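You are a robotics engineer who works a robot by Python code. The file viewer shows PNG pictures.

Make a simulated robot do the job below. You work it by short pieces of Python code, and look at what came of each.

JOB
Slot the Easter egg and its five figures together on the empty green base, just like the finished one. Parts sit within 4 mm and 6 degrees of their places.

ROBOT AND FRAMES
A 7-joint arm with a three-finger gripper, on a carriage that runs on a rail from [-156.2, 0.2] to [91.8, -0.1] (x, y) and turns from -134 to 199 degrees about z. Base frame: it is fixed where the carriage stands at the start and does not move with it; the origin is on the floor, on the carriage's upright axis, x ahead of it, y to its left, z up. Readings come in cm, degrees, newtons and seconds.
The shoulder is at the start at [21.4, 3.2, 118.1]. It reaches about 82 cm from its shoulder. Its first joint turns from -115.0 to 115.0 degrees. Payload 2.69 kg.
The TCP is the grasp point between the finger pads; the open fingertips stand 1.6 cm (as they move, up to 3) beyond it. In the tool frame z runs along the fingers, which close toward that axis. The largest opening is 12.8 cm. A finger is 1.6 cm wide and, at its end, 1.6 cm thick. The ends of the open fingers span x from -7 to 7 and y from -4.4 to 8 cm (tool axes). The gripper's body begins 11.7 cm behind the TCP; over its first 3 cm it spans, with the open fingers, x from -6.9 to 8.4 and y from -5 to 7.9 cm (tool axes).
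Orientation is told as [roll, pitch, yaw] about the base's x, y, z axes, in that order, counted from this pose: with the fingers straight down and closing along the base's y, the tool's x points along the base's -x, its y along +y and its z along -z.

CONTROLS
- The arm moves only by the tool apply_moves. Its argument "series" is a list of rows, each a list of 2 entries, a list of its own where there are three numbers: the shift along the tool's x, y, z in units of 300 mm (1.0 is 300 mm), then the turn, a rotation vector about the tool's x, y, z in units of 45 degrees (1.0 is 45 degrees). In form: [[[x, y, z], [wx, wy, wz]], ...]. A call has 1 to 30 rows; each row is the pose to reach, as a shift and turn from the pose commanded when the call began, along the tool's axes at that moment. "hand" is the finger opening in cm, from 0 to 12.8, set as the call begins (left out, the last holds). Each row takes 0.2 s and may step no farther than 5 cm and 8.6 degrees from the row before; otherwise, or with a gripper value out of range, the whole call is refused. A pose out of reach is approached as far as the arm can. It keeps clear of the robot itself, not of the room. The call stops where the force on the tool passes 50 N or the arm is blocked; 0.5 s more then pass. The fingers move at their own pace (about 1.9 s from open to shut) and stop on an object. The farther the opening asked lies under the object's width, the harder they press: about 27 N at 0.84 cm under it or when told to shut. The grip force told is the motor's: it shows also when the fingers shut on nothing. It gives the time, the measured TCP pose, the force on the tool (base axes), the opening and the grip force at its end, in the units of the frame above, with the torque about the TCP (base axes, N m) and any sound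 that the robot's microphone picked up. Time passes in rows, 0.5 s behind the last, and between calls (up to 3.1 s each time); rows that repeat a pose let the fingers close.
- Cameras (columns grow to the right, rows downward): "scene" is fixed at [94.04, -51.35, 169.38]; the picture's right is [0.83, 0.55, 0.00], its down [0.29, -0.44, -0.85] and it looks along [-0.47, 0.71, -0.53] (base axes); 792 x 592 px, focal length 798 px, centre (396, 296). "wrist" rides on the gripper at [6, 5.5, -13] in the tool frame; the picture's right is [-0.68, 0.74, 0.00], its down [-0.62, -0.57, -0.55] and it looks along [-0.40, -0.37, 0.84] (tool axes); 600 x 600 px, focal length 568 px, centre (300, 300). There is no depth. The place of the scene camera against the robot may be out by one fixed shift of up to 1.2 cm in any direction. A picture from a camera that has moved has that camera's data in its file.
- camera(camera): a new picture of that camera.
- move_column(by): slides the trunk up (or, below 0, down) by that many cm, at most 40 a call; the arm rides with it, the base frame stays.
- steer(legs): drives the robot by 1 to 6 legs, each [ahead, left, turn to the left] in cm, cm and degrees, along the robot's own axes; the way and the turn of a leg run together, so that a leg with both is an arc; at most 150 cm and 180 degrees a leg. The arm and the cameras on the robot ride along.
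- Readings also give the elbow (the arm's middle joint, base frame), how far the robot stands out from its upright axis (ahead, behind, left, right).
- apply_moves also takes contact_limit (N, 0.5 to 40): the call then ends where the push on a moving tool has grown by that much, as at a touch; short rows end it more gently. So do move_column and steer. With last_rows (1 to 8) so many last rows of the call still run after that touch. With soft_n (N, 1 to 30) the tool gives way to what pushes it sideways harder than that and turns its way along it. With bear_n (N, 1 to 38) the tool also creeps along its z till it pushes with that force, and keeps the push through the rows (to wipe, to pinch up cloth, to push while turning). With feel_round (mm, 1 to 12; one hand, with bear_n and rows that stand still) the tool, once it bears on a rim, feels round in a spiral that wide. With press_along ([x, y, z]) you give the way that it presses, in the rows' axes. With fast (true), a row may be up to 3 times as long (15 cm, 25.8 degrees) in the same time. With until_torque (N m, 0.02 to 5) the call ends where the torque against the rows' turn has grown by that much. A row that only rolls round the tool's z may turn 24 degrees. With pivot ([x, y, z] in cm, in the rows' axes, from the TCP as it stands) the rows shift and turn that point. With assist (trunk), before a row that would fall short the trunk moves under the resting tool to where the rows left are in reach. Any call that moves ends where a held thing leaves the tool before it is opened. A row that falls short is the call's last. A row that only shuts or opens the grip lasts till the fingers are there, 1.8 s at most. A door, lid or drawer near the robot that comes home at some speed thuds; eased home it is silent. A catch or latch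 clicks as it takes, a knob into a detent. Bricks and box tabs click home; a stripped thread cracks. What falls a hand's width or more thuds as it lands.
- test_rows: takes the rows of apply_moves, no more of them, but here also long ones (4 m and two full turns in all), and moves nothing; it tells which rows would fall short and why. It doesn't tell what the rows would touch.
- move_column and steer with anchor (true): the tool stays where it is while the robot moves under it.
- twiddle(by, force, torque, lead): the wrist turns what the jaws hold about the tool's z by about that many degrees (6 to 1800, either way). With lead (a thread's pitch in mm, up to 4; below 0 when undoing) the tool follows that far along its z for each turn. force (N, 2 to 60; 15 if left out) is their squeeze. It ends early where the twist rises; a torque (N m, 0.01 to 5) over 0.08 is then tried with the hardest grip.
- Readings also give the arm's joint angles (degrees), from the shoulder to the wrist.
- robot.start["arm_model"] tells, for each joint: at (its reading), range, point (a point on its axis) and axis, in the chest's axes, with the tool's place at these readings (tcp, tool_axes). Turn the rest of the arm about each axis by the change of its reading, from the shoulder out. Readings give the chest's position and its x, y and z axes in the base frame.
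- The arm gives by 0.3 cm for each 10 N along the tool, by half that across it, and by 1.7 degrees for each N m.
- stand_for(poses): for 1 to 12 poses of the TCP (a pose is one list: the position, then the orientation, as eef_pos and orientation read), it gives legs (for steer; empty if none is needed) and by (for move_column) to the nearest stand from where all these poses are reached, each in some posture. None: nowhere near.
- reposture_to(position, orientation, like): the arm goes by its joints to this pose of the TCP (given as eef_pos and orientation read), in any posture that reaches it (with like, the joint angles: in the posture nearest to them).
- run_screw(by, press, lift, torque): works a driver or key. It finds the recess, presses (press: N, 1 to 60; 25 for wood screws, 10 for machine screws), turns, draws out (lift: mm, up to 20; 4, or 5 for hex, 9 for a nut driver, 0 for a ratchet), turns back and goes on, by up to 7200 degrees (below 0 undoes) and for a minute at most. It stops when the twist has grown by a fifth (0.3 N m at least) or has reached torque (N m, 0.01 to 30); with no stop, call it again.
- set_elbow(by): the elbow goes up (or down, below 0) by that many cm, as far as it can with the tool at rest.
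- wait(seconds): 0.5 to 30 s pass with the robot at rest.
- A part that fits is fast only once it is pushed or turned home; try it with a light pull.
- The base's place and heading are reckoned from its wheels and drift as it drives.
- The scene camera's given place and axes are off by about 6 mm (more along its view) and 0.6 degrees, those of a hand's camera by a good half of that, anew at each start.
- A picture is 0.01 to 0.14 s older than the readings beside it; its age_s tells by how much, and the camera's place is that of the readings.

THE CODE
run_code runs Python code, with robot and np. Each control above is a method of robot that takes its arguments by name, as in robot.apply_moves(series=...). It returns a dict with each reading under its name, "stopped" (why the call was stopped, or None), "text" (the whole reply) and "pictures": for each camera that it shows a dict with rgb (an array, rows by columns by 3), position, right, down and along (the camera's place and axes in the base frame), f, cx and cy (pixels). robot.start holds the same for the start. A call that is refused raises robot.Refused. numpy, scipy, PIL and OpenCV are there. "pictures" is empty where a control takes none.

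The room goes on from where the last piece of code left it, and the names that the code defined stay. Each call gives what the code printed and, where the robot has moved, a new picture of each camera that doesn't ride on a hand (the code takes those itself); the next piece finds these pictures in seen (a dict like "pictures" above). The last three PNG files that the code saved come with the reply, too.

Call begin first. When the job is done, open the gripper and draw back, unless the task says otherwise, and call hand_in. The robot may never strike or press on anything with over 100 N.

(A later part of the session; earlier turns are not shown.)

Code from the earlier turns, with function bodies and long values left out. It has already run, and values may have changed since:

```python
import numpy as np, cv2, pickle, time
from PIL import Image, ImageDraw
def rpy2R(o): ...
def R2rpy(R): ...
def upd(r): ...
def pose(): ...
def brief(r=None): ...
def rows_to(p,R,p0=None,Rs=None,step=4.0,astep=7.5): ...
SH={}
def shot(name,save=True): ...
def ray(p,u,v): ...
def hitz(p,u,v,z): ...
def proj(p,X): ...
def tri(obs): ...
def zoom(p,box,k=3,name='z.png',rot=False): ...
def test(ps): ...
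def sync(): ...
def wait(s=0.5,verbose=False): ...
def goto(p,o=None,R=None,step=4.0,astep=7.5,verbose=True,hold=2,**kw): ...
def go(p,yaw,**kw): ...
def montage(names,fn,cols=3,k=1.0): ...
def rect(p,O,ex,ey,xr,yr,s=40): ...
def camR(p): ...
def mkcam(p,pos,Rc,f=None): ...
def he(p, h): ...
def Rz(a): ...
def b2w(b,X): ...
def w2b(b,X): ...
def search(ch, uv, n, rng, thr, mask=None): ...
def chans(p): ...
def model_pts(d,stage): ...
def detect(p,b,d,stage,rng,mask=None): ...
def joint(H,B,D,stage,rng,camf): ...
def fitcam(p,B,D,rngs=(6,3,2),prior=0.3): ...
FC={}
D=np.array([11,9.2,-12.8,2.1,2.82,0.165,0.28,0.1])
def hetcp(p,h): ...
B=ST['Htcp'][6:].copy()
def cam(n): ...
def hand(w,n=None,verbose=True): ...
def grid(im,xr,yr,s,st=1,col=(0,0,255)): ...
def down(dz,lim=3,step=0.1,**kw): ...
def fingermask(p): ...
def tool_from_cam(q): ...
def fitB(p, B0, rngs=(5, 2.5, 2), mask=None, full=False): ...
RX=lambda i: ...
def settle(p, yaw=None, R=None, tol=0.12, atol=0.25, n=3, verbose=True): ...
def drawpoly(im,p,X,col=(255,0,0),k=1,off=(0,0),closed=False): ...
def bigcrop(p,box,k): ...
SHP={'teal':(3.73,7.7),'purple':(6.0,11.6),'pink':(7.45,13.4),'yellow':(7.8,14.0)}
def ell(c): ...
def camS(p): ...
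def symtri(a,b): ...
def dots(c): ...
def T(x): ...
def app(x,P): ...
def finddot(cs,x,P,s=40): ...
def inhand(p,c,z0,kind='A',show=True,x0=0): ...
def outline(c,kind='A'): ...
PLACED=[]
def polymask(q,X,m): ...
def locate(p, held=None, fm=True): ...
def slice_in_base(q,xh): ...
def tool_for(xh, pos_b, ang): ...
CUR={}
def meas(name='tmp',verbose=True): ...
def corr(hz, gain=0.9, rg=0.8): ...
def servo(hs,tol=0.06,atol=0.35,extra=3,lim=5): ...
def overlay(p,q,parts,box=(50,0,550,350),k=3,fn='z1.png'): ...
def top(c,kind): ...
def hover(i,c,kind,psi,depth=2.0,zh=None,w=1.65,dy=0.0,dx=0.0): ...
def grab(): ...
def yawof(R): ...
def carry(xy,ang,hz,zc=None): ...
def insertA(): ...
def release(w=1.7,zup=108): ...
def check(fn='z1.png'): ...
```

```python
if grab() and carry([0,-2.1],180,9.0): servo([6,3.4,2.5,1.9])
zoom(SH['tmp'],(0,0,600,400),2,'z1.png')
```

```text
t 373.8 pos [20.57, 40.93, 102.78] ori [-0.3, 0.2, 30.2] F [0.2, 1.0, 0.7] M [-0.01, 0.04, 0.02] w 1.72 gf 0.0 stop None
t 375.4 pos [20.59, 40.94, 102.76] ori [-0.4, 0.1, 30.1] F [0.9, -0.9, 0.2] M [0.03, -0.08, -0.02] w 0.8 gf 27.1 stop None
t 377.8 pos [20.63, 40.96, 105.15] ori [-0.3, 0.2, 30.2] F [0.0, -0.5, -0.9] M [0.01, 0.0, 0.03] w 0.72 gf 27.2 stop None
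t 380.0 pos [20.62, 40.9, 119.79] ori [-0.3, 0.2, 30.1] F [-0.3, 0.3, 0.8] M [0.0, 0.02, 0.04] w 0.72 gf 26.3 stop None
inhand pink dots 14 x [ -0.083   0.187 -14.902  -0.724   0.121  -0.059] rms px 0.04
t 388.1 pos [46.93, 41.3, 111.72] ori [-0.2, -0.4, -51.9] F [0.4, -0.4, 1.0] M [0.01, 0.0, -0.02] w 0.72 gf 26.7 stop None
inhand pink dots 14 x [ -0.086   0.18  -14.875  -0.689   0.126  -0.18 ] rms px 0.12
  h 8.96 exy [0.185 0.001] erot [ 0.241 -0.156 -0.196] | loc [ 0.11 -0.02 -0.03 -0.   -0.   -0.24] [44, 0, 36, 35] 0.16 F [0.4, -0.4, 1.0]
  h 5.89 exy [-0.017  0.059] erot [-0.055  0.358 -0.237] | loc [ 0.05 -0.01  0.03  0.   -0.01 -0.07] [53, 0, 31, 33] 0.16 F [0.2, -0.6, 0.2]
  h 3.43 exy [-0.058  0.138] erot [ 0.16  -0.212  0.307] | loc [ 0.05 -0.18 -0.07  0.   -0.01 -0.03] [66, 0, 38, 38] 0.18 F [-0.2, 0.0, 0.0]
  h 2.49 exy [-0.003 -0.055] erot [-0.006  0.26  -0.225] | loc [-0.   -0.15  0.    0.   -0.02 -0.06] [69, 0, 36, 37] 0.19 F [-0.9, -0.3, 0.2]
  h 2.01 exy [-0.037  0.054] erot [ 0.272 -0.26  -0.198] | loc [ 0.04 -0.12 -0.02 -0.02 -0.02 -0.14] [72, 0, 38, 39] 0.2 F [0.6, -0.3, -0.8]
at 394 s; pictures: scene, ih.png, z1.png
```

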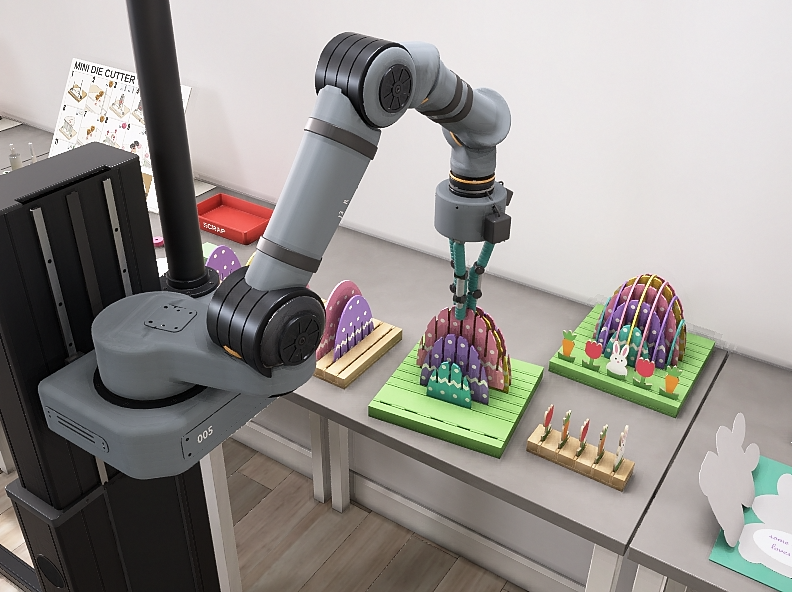

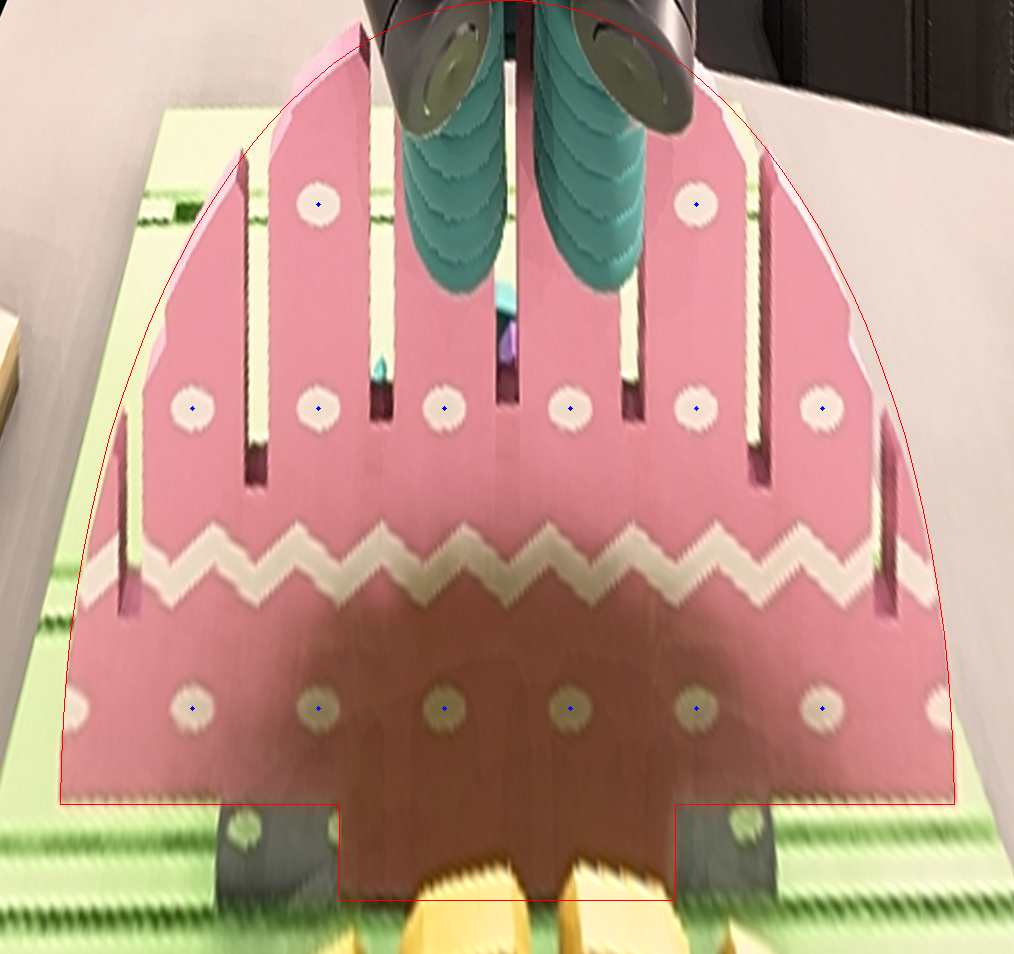

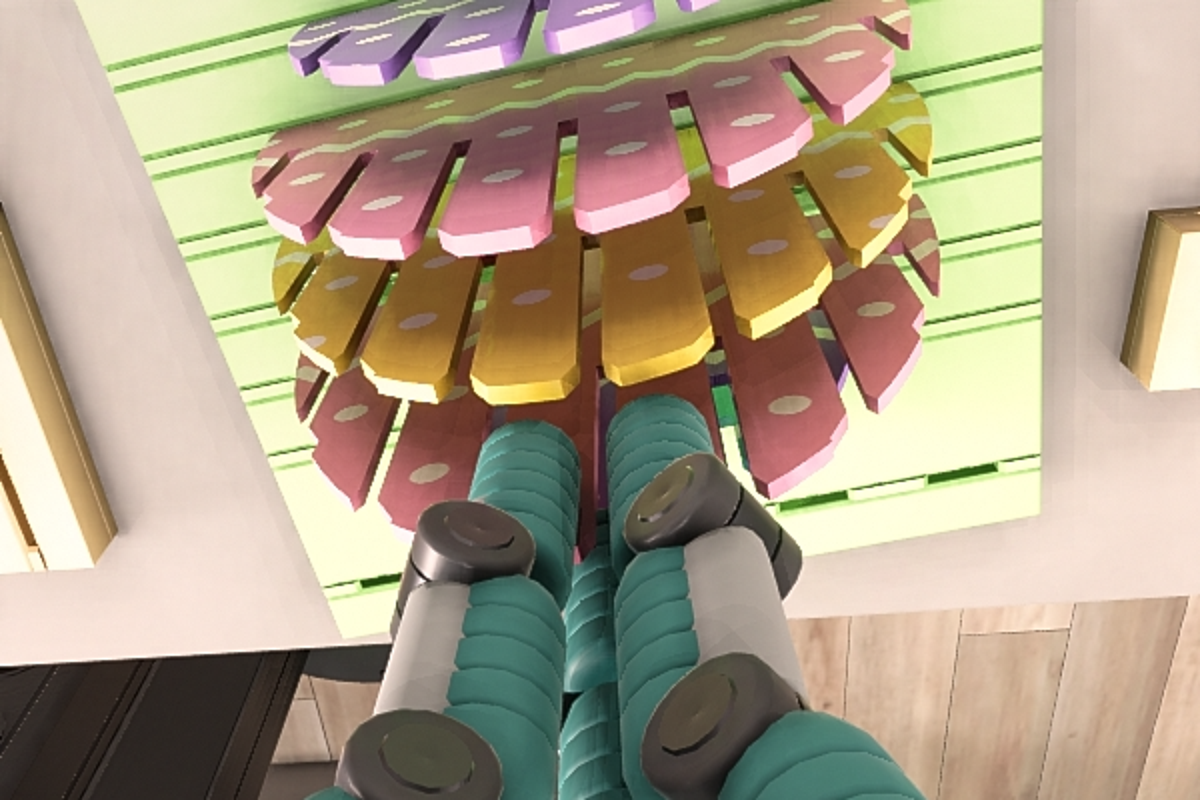

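```python
if insertA() and release(w=1.3,zup=110):
    PLACED.append(outline('pink')+[0,-2.1,0])
    P=b2w(B,[-2,0,0]); go([P[0],P[1],109],50.4,hand=12.8,hold=6); check('z1.png')
```

```text
t 395.2 pos [46.86, 41.31, 103.88] ori [-0.2, -0.5, -52.0] F [-0.5, 0.2, -0.8] M [-0.04, -0.02, -0.04] w 0.72 gf 27.3 stop None
  h 1.07 exy [0.045 0.012] erot [ 0.142 -0.218 -0.176] | loc [ 0.02 -0.02 -0.09 -0.01 -0.02 -0.12] [72, 0, 39, 39] 0.23 F [-0.5, 0.2, -0.8]
t 398.4 pos [46.86, 41.32, 102.86] ori [-0.4, -0.5, -52.0] F [0.3, -0.6, 0.3] M [-0.03, 0.04, 0.05] w 0.72 gf 26.9 stop stopped in row 14: the force on the tool changed by as much as was asked; the commanded pose now lies on the row's line, as far along as the tool got
  h -0.01 exy [-0.024 -0.008] erot [ 0.057 -0.03  -0.077] | loc [-0.01 -0.02 -0.15  0.    0.   -0.02] [73, 0, 40, 40] 0.19 F [0.3, -0.6, 0.3]
t 399.6 pos [46.86, 41.34, 102.86] ori [-0.6, -0.9, -51.9] F [0.2, -0.3, -0.1] M [0.02, 0.02, 0.02] w 1.32 gf 0.0 stop None
t 402.1 pos [46.72, 41.33, 105.74] ori [-0.6, -0.9, -51.9] F [0.3, -0.2, 0.1] M [-0.01, 0.0, 0.0] w 1.32 gf 0.1 stop None
t 402.9 pos [47.05, 41.25, 109.79] ori [-0.4, -0.7, -52.0] F [1.1, -0.6, 0.1] M [-0.01, 0.0, 0.02] w 1.32 gf 0.0 stop None
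t 407.0 pos [44.53, 42.82, 108.91] ori [-0.2, 0.0, 50.5] F [0.5, 0.0, -0.7] M [0.0, -0.02, -0.02] w 12.72 gf 0.0 stop None
[ 0.092  0.094 -0.103  0.039  0.014  0.116] [94, 0, 24, 24] 0.16594813171998046
at 407 s; pictures: scene, z1.png
```

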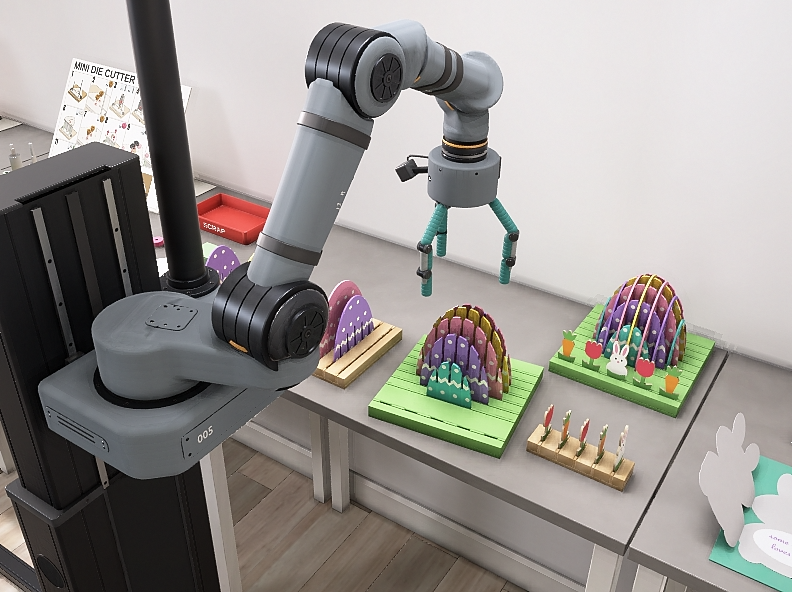

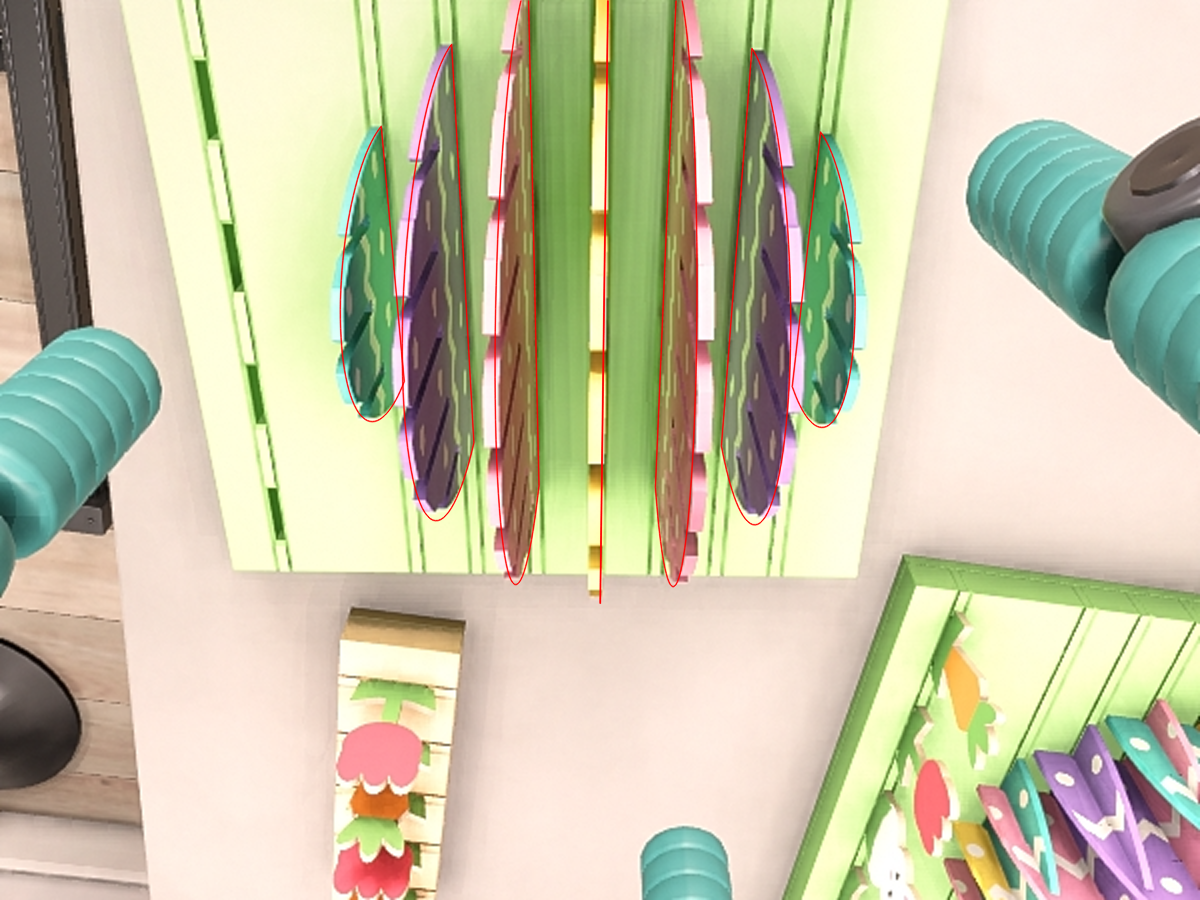

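```python
B0=np.array([46.607,43.352,87.916,7.858]); B0[:3]=b2w(B0,[0,-0.27,0])
ims=[]
for n in('c0','c3','c4','c6','c8'):
    q=fitcam(FC[n],B0,D,(2,2))[0]
    ims.append(grid(rect(q,B0[:3],Rz(B0[3])[:,0],Rz(B0[3])[:,1],(-11.5,11.5),(-12.2,-9.8),s=80),(-11.5,11.5),(-12.2,-9.8),80,1.1))
montage(ims,'mo1.png',cols=1)
```

```text
at 407 s; pictures: mo1.png
```

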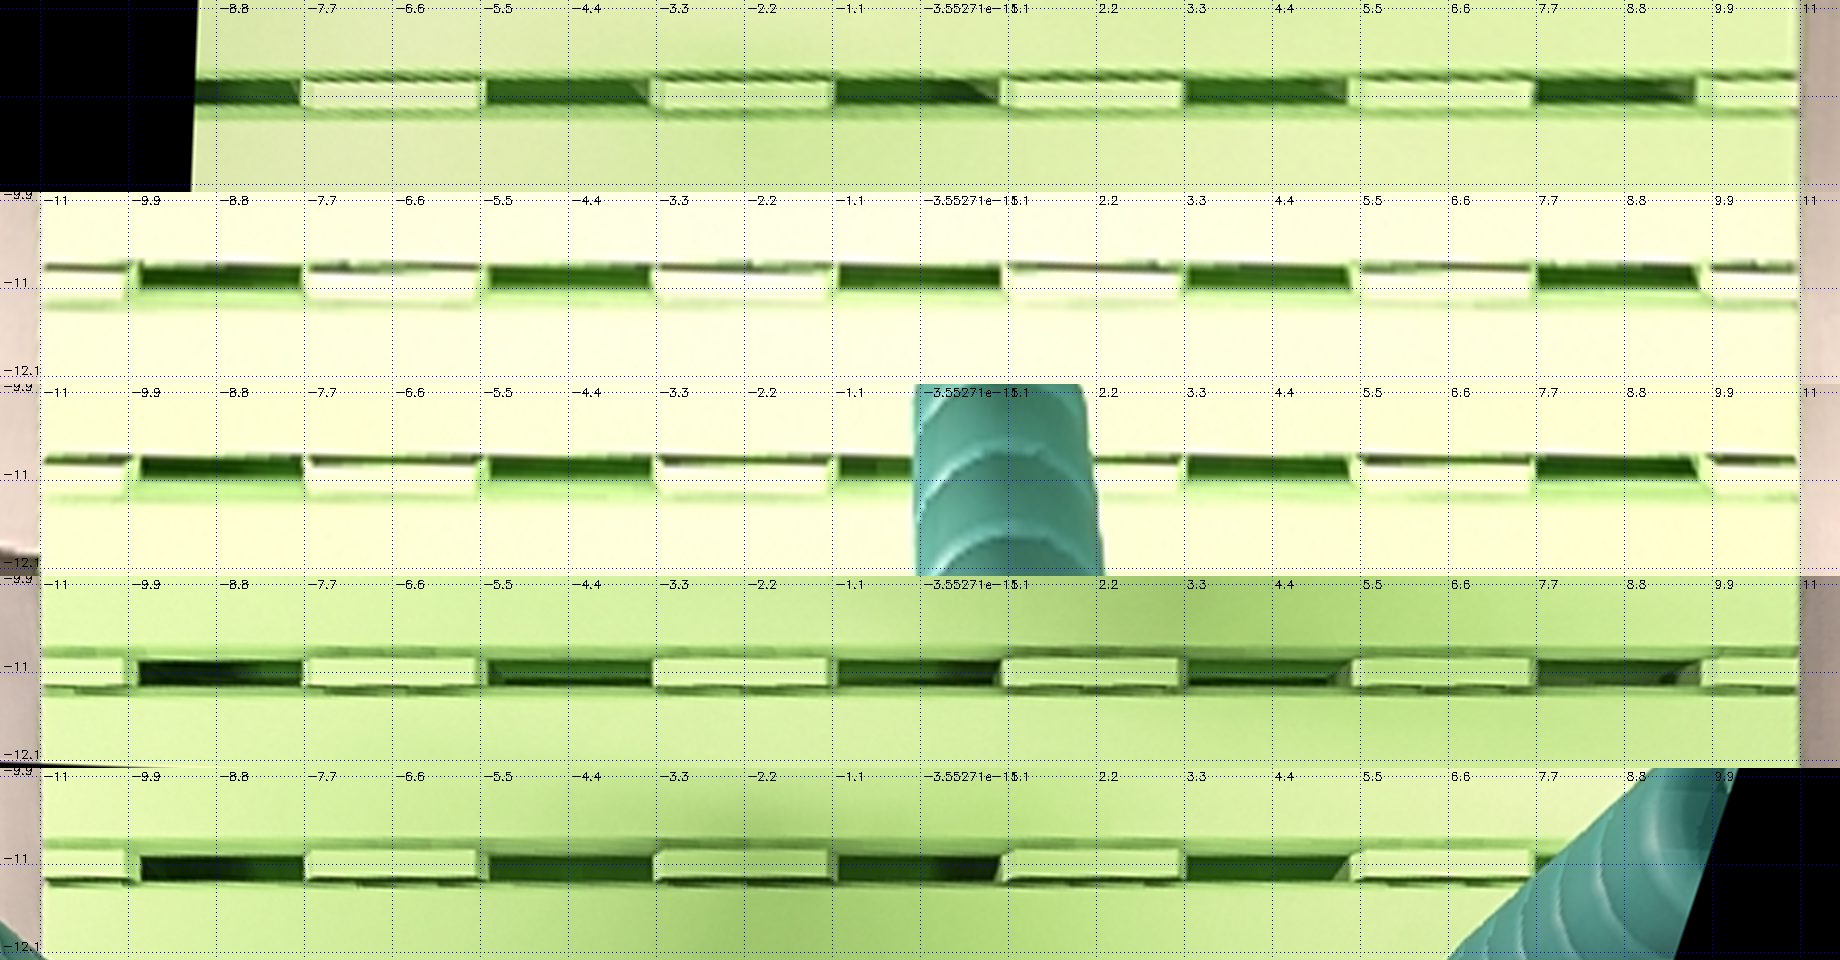

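```python
FY=-10.97; FP=4.365
def model_pts(d,stage):
    W,yb,yf,pit,Lh,wf,wc=d[:7]; P=[];N=[];K=[]
    s=np.linspace(0.02,0.98,60)
    for t in s:
        for q,n in [([-W,yf+(yb-yf)*t,0],[1,0,0]),([W,yf+(yb-yf)*t,0],[-1,0,0]),([-W+2*W*t,yb,0],[0,-1,0]),([-W+2*W*t,yf,0],[0,1,0])]:
            P.append(q);N.append(n);K.append(0)
    for k in range(-2,3):
        for sg in(-1,1):
            for rep in range(3):
                P.append([k*FP+sg*1.03,FY,-d[7]]);N.append([sg,0,0]);K.append(1)
    if stage>0:
        L=[(x,k*pit) for k in range(-3,4) for x in np.r_[np.linspace(-10.5,-3.5,12),np.linspace(3.5,10.5,12)]]
        L+=[((k+0.5)*FP+o,FY) for k in range(-2,2) for o in(-0.6,0,0.6)]
        for x,y in L:
            for sg in(-1,1):
                P.append([x,y+sg*wf,0]);N.append([0,-sg,0]);K.append(2)
                P.append([x,y+sg*wc,0]);N.append([0,sg,0]);K.append(3)
    return np.array(P,float),np.array(N,float),np.array(K)
hover(9,'yellow','B',30,depth=1.6,w=1.7)
```

```text
t 414.2 pos [4.99, 40.82, 103.9] ori [0.3, 0.0, 29.5] F [-0.7, -0.2, -0.1] M [0.01, 0.03, -0.02] w 1.71 gf 0.0 stop None
at 414 s; pictures: scene, hv.png
```

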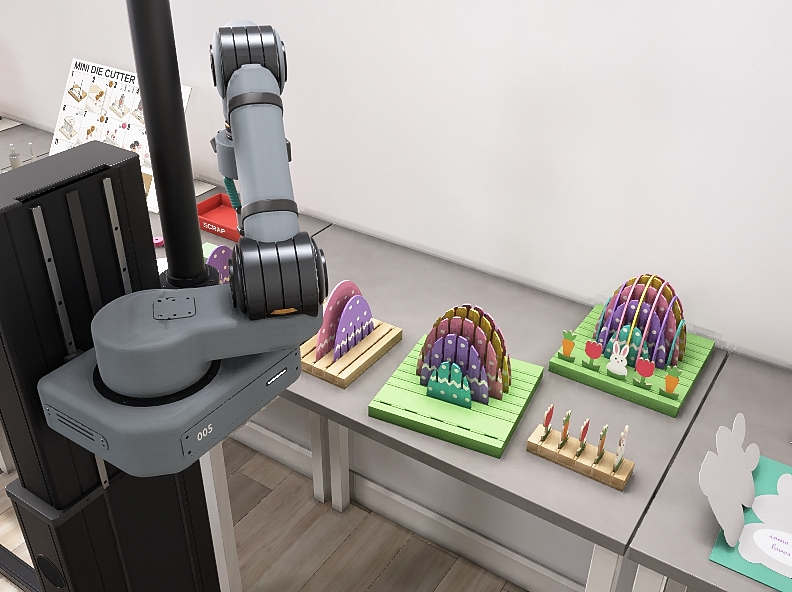

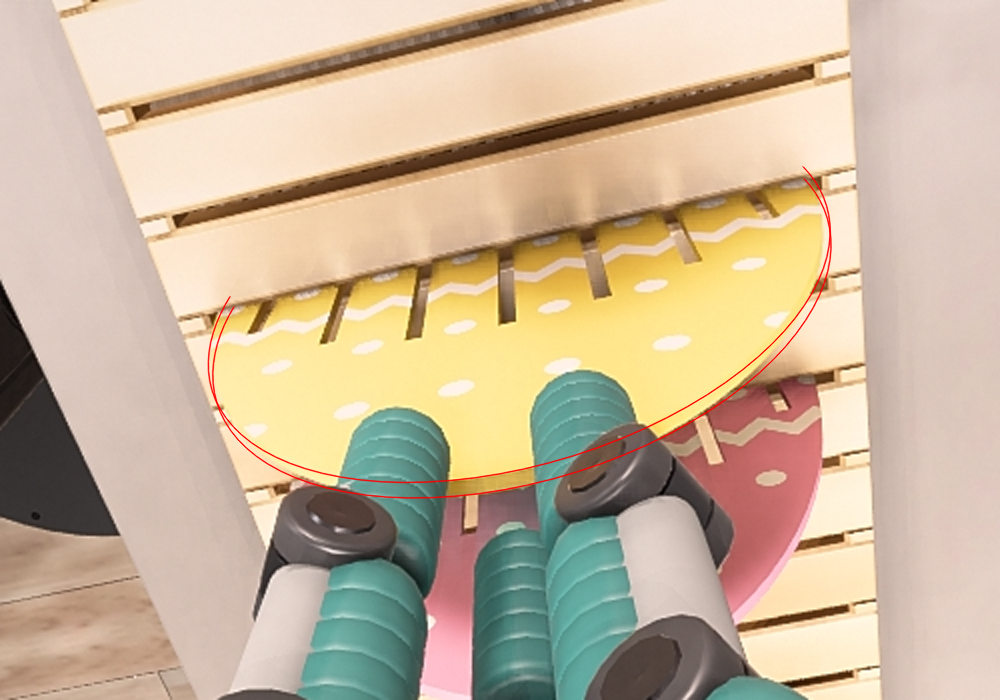

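```python
if grab() and carry([0,0],-90,15.4): meas()
Image.fromarray(bigcrop(SH['tmp'],(0,0,600,450),2)).save('z1.png')
```

```text
t 416.5 pos [5.14, 40.85, 101.57] ori [0.3, 0.0, 29.5] F [0.0, -1.0, 0.8] M [0.0, 0.0, 0.02] w 1.71 gf 0.0 stop None
t 418.3 pos [5.1, 40.88, 101.58] ori [0.3, -0.1, 29.6] F [0.1, 0.2, 0.2] M [0.03, -0.06, 0.07] w 0.75 gf 27.1 stop None
t 420.7 pos [5.08, 40.81, 103.94] ori [0.3, 0.0, 29.5] F [0.1, 1.4, -0.7] M [0.02, 0.01, 0.01] w 0.75 gf 26.5 stop None
t 423.0 pos [4.94, 40.95, 118.57] ori [0.3, -0.1, 29.5] F [-0.2, -0.1, -0.1] M [0.01, -0.04, 0.03] w 0.75 gf 26.6 stop None
inhand yellow dots 14 x [  0.026   0.263 -15.413  -0.288  -0.455  -0.012] rms px 0.06
t 428.6 pos [46.37, 42.86, 118.42] ori [0.0, -0.5, 38.1] F [0.2, 0.2, -0.1] M [-0.01, 0.02, -0.02] w 0.75 gf 26.6 stop None
inhand yellow dots 14 x [  0.026   0.273 -15.408  -0.238  -0.461  -0.051] rms px 0.06
  h 14.98 exy [0.131 0.018] erot [-0.202 -0.196  0.108] | loc [ 0.07  0.14 -0.18  0.01 -0.   -0.06] [46, 15, 16, 16] 0.17 F [0.2, 0.2, -0.1]
at 429 s; pictures: scene, ih.png, z1.png
```

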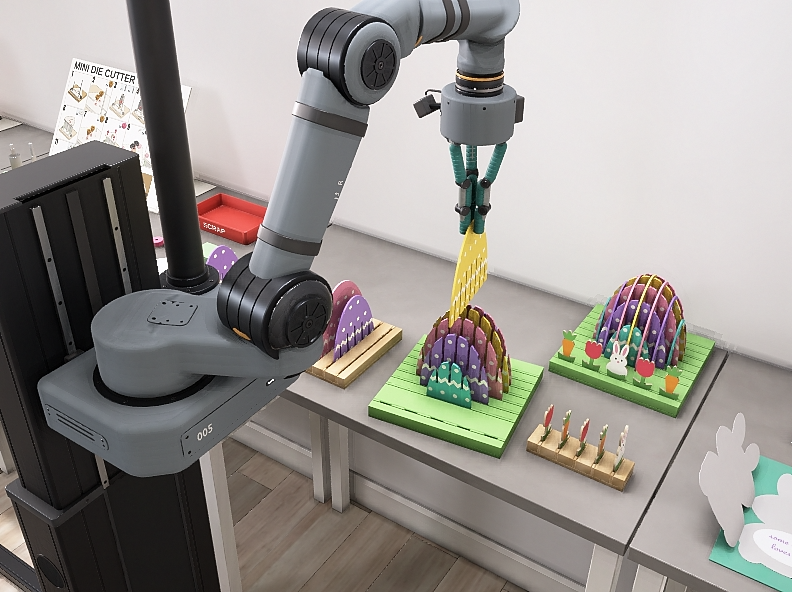

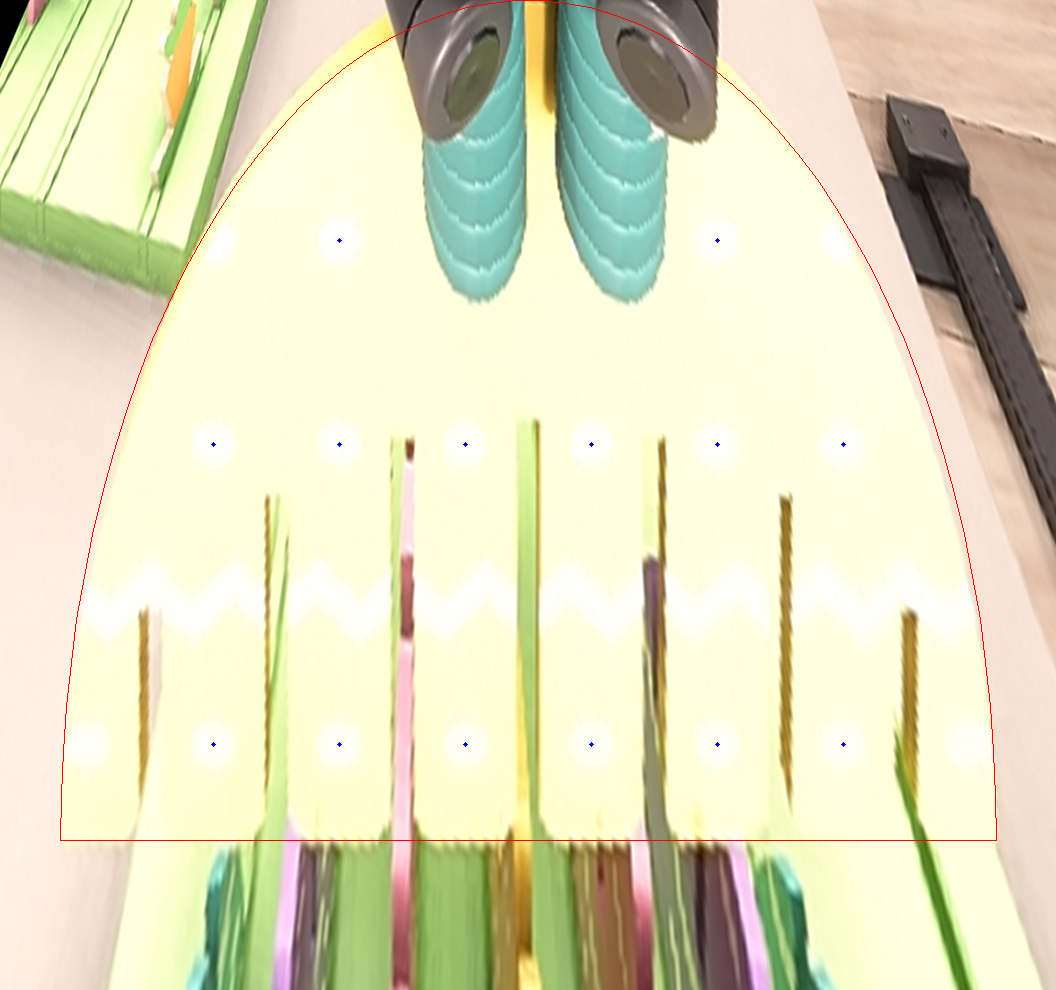

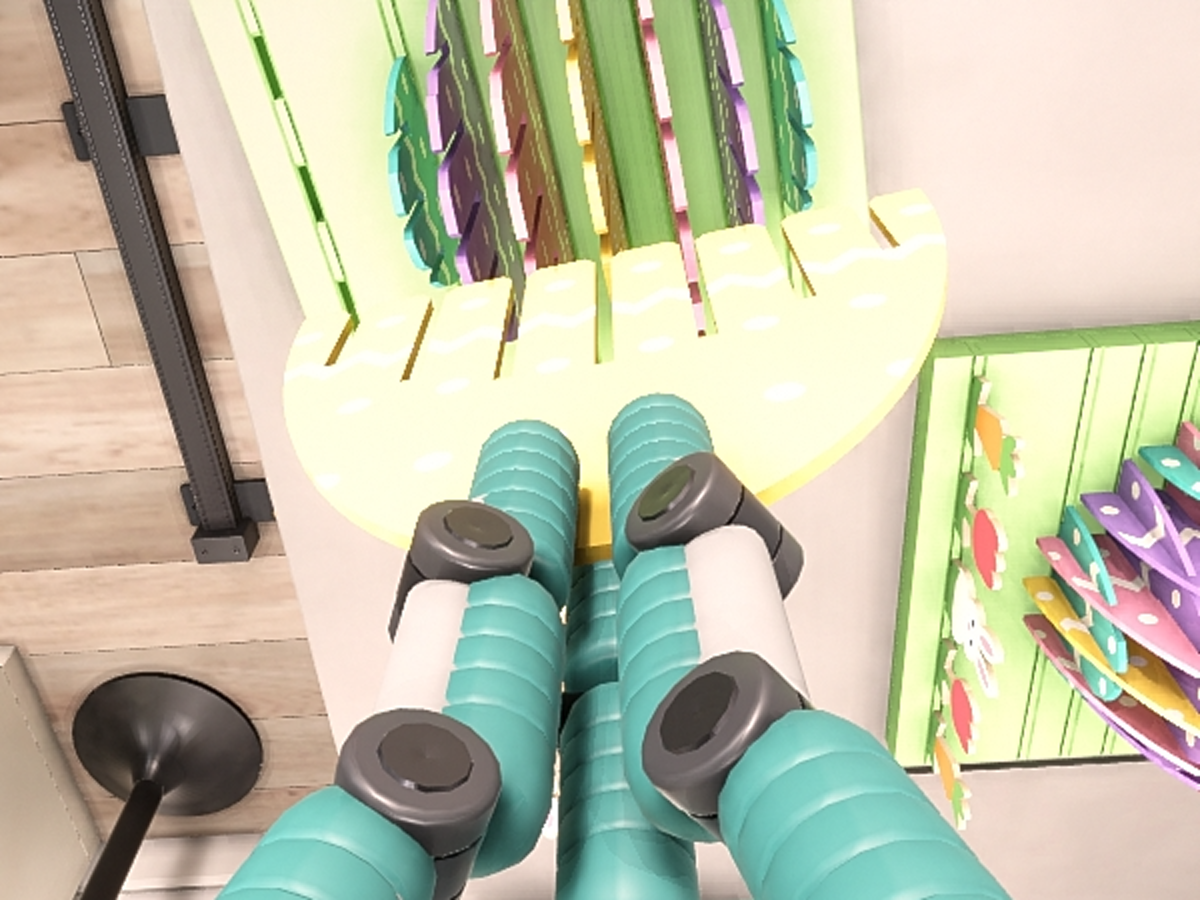

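```python
ok=servo([14.5,14.3],extra=2,lim=4)
if ok: ok=servo([13.2,12,10.5,9,7.8,7.4],extra=2,lim=4)
Image.fromarray(bigcrop(SH['tmp'],(0,0,600,450),2)).save('z1.png')
```

```text
h 14.97 exy [0.129 0.016] erot [-0.202 -0.196  0.125] | loc [ 0.07  0.14 -0.19  0.01  0.   -0.04] [46, 15, 16, 16] 0.16 F [0.2, 0.2, -0.1]
  h 14.49 exy [ 0.051 -0.035] erot [-0.201 -0.195  0.146] | loc [ 0.16  0.15 -0.23  0.01  0.   -0.02] [45, 15, 17, 17] 0.18 F [-0.4, 1.5, -0.1]
  h 14.41 exy [-0.054  0.172] erot [0.319 0.105 0.106] | loc [ 0.07  0.08 -0.16  0.01 -0.    0.03] [45, 12, 20, 20] 0.19 F [0.6, 0.0, 0.5]
  h 14.29 exy [ 0.043 -0.064] erot [-0.153 -0.281 -0.385] | loc [ 0.09  0.02 -0.26  0.01  0.   -0.05] [44, 15, 18, 18] 0.17 F [-0.7, 0.0, -0.4]
  h 14.28 exy [-0.09   0.017] erot [0.068 0.538 0.081] | loc [ 0.17  0.04 -0.26  0.01  0.    0.11] [45, 12, 20, 20] 0.21 F [-0.4, 0.4, -0.4]
  h 14.28 exy [-0.092  0.019] erot [0.068 0.538 0.093] | loc [ 0.17  0.05 -0.26  0.01  0.    0.12] [45, 12, 20, 20] 0.2 F [-0.4, 0.4, -0.4]
  h 13.23 exy [ 0.05  -0.117] erot [-0.1   -0.368  0.127] | loc [ 0.06 -0.11 -0.31  0.01  0.    0.06] [43, 12, 18, 18] 0.21 F [-0.4, -0.3, 0.4]
  h 12.11 exy [0.089 0.094] erot [0.369 0.018 0.087] | loc [ 0.1   0.08 -0.13  0.01  0.    0.01] [45, 12, 20, 20] 0.14 F [0.0, 0.4, -0.1]
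  h 10.45 exy [-0.186  0.073] erot [-0.051  0.35   0.127] | loc [ 0.19  0.16 -0.15  0.01 -0.    0.05] [44, 12, 20, 19] 0.17 F [-0.7, 0.0, -0.8]
  h 9.01 exy [-0.063 -0.059] erot [-0.16  -0.06  -0.192] | loc [ 0.01  0.06 -0.26  0.02 -0.    0.04] [44, 12, 20, 19] 0.15 F [-0.1, -0.2, -0.6]
  h 7.80 exy [ 0.099 -0.125] erot [-0.153 -0.058 -0.282] | loc [-0.04  0.04 -0.18  0.02  0.   -0.05] [53, 12, 19, 19] 0.17 F [0.3, -0.1, -0.3]
  h 7.32 exy [0.026 0.016] erot [-0.199  0.032  0.217] | loc [ 0.05  0.07 -0.14  0.03  0.01  0.05] [60, 12, 20, 19] 0.16 F [0.3, 0.1, -0.7]
at 439 s; pictures: scene, z1.png
```

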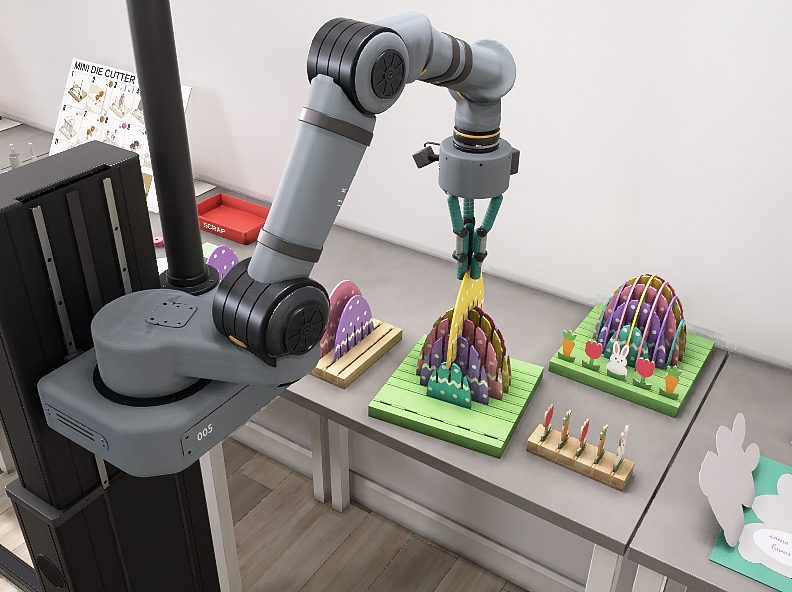

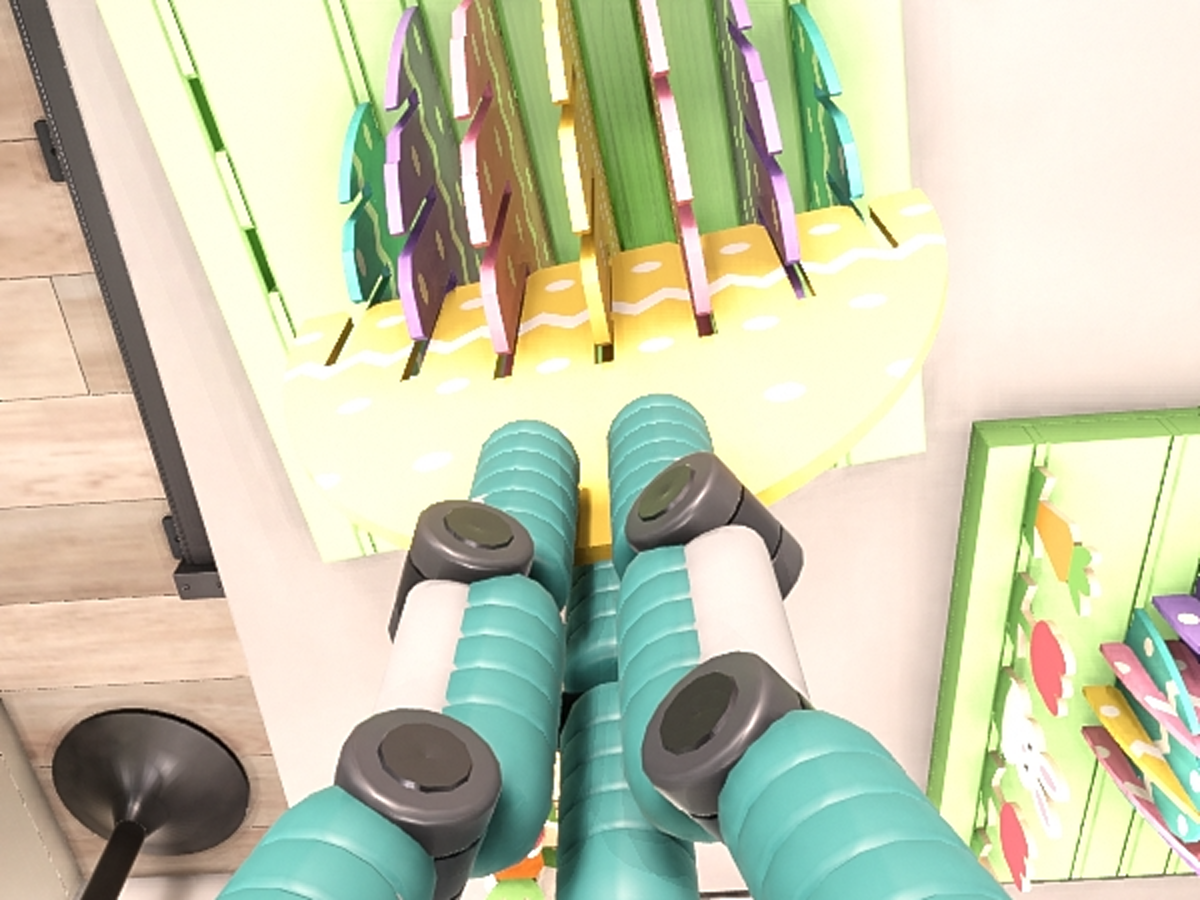

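```python
def servo(hs,tol=0.06,atol=0.35,extra=3,lim=5,gain=0.6,rg=0.5,step=0.5,first=True):
    if first: meas()
    for k in range(len(hs)+extra):
        hz=hs[min(k,len(hs)-1)]
        if k>=len(hs) and abs(CUR['ex']).max()<tol and abs(CUR['er']).max()<atol: break
        p,R=corr(hz,gain,rg if abs(CUR['er']).max()>0.25 else 0); r=goto(p,R=R,step=step,hold=2,verbose=False,contact_limit=lim)
        meas()
        if r['stopped']: print('STOP',r['stopped']); return False
    return True
ok=servo([6.3,5.2,4.0,3.0,2.0],extra=0,lim=4,gain=0.4,rg=0.3,step=0.2)
Image.fromarray(bigcrop(SH['tmp'],(0,0,600,450),2)).save('z1.png')
```

```text
h 7.33 exy [0.026 0.019] erot [-0.198  0.029  0.205] | loc [ 0.05  0.07 -0.12  0.03  0.    0.03] [60, 12, 20, 19] 0.16 F [0.3, 0.1, -0.7]
  h 6.34 exy [0.001 0.019] erot [-0.194  0.028  0.167] | loc [ 0.09  0.03 -0.14  0.03  0.   -0.  ] [75, 12, 20, 19] 0.13 F [0.2, -0.7, 0.0]
  h 5.29 exy [0.005 0.029] erot [-0.171  0.025  0.176] | loc [ 0.12 -0.03 -0.08  0.05  0.    0.01] [87, 15, 22, 22] 0.12 F [-0.1, -0.3, 0.1]
  h 3.95 exy [ 0.002 -0.005] erot [-0.178  0.017  0.178] | loc [ 0.06  0.01 -0.04  0.05 -0.    0.01] [93, 15, 25, 28] 0.15 F [-0.4, 0.2, -0.3]
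  h 2.98 exy [-0.004 -0.028] erot [-0.092 -0.073  0.179] | loc [-0.01  0.1  -0.09  0.08 -0.    0.01] [96, 18, 31, 30] 0.15 F [-0.2, 0.5, -0.8]
  h 2.03 exy [ 0.004 -0.052] erot [-0.118  0.011  0.203] | loc [ 0.13  0.05 -0.16  0.11 -0.    0.03] [99, 24, 38, 36] 0.13 F [0.0, -0.1, 0.0]
at 448 s; pictures: scene, z1.png
```

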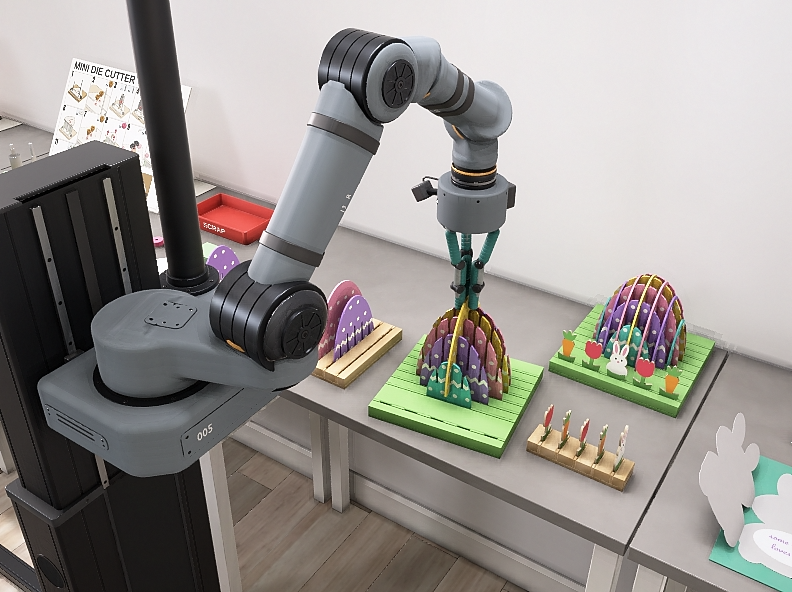

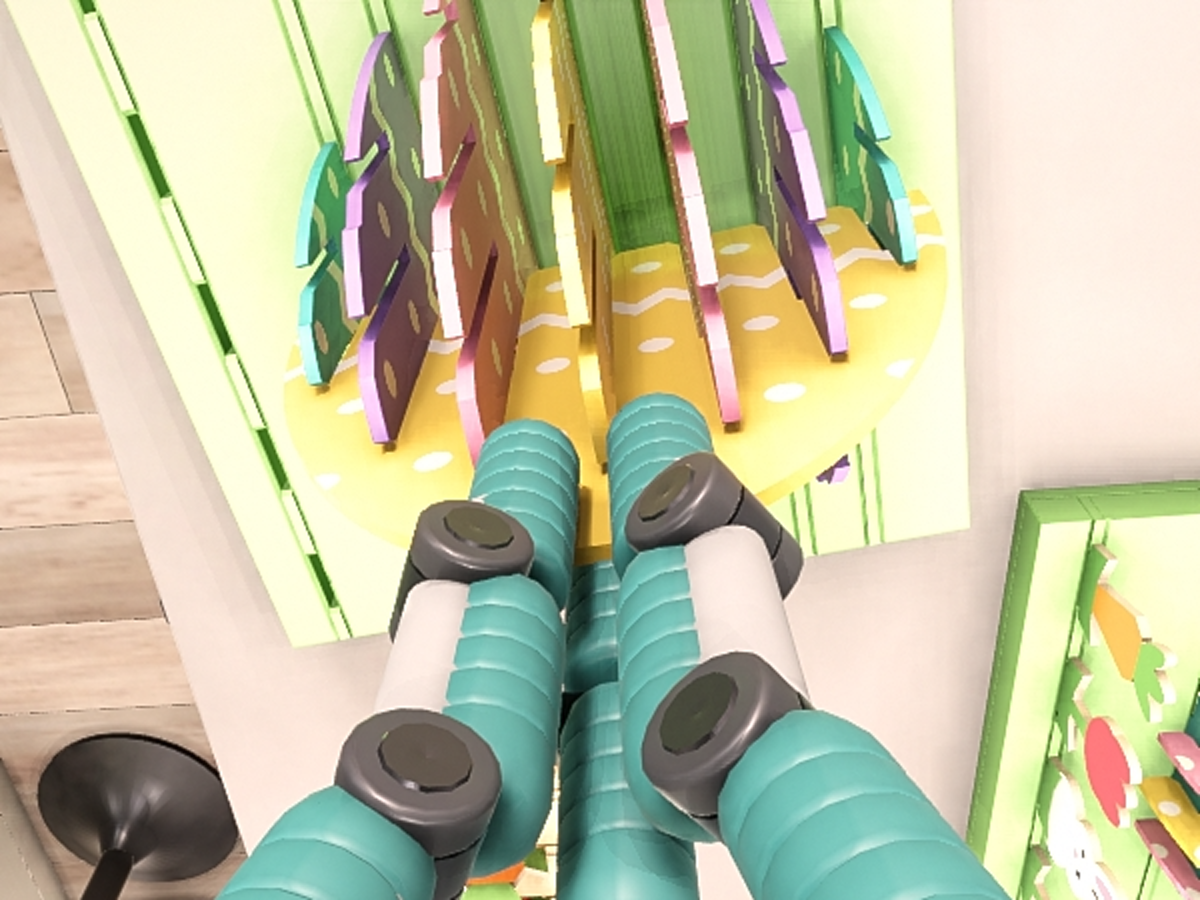

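```python
r=down(0.35,lim=3,step=0.08)
r=hand(1.5,n=5); print(r['text'])
def outB(c,x): return ell(c)[:,[1,0,2]]+[x,0,0]
PLACED.append(outB('yellow',0))
r=down(-3,lim=5,step=0.4)
def checkB(c,x,fn='z1.png'):
    p=shot('chk',False); q,h,nn,e=locate(p); print(h,nn,e)
    sg=np.sign(w2b(B,q['position'])[0]-x); a,hh=SHP[c]; Rb=Rz(B[3])
    im=rect(q,b2w(B,[x+0.15*sg,0,0]),Rb[:,1],Rb[:,2],(-a-1,a+1),(-1,hh+3),50).copy()
    f=lambda P:np.round(np.stack([(np.array(P)[:,0]+a+1)*50,(hh+3-np.array(P)[:,-1])*50],1)).astype(np.int32)
    cv2.polylines(im,[f(ell(c))],True,(255,0,0),1)
    for u in f(dots(c)): cv2.circle(im,tuple(int(v) for v in u),3,(0,0,255),-1)
    Image.fromarray(im).save(fn)
checkB('yellow',0)
```

```text
t 449.3 pos [46.31, 42.8, 104.94] ori [0.1, -0.3, 38.1] F [1.6, 0.4, -0.6] M [0.0, -0.01, -0.02] w 0.75 gf 26.3 stop None
t 450.7 pos [46.26, 42.85, 104.94] ori [0.1, -0.3, 38.1] F [0.1, -0.3, 0.4] M [0.01, 0.0, 0.01] w 1.48 gf 0.0 stop None
t: 450.7
eef_pos: [46.26, 42.85, 104.94]
orientation: [0.1, -0.3, 38.1]
contact_force: [0.1, -0.3, 0.4]
mean force: [0.1, -0.08, 0.09]
moment: [0.01, 0.0, 0.01]
grip_width: 1.48
gripper_force: 0.0
joint angles: [-18.7, -63.4, 28.5, 95.3, -18.1, 65.6, 26.3]
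elbow: [43.36, 21.72, 142.97]
joints allow a turn about the tool's z of: [140.0, -190.0]
trunk travel left (down, up): [-80.8, 18.2]
robot x, y, heading: [20.0, 0.14, -0.1]
stands out: [92.7, 197.3, 50.1, 21.8]
chest position: [20.16, -0.11, 119.5]
chest axes: [[1.0, -0.0001, 0.0], [0.0001, 1.0, 0.0], [0.0, 0.0, 1.0]]
t 452.7 pos [46.31, 43.02, 107.93] ori [0.1, -0.3, 38.1] F [0.2, 0.5, 0.1] M [0.0, 0.02, -0.02] w 1.48 gf 0.0 stop None
[ 0.006 -0.083  0.002  0.061 -0.014 -0.034] [107, 24, 46, 45] 0.16440504212563564
at 453 s; pictures: scene, z1.png
```

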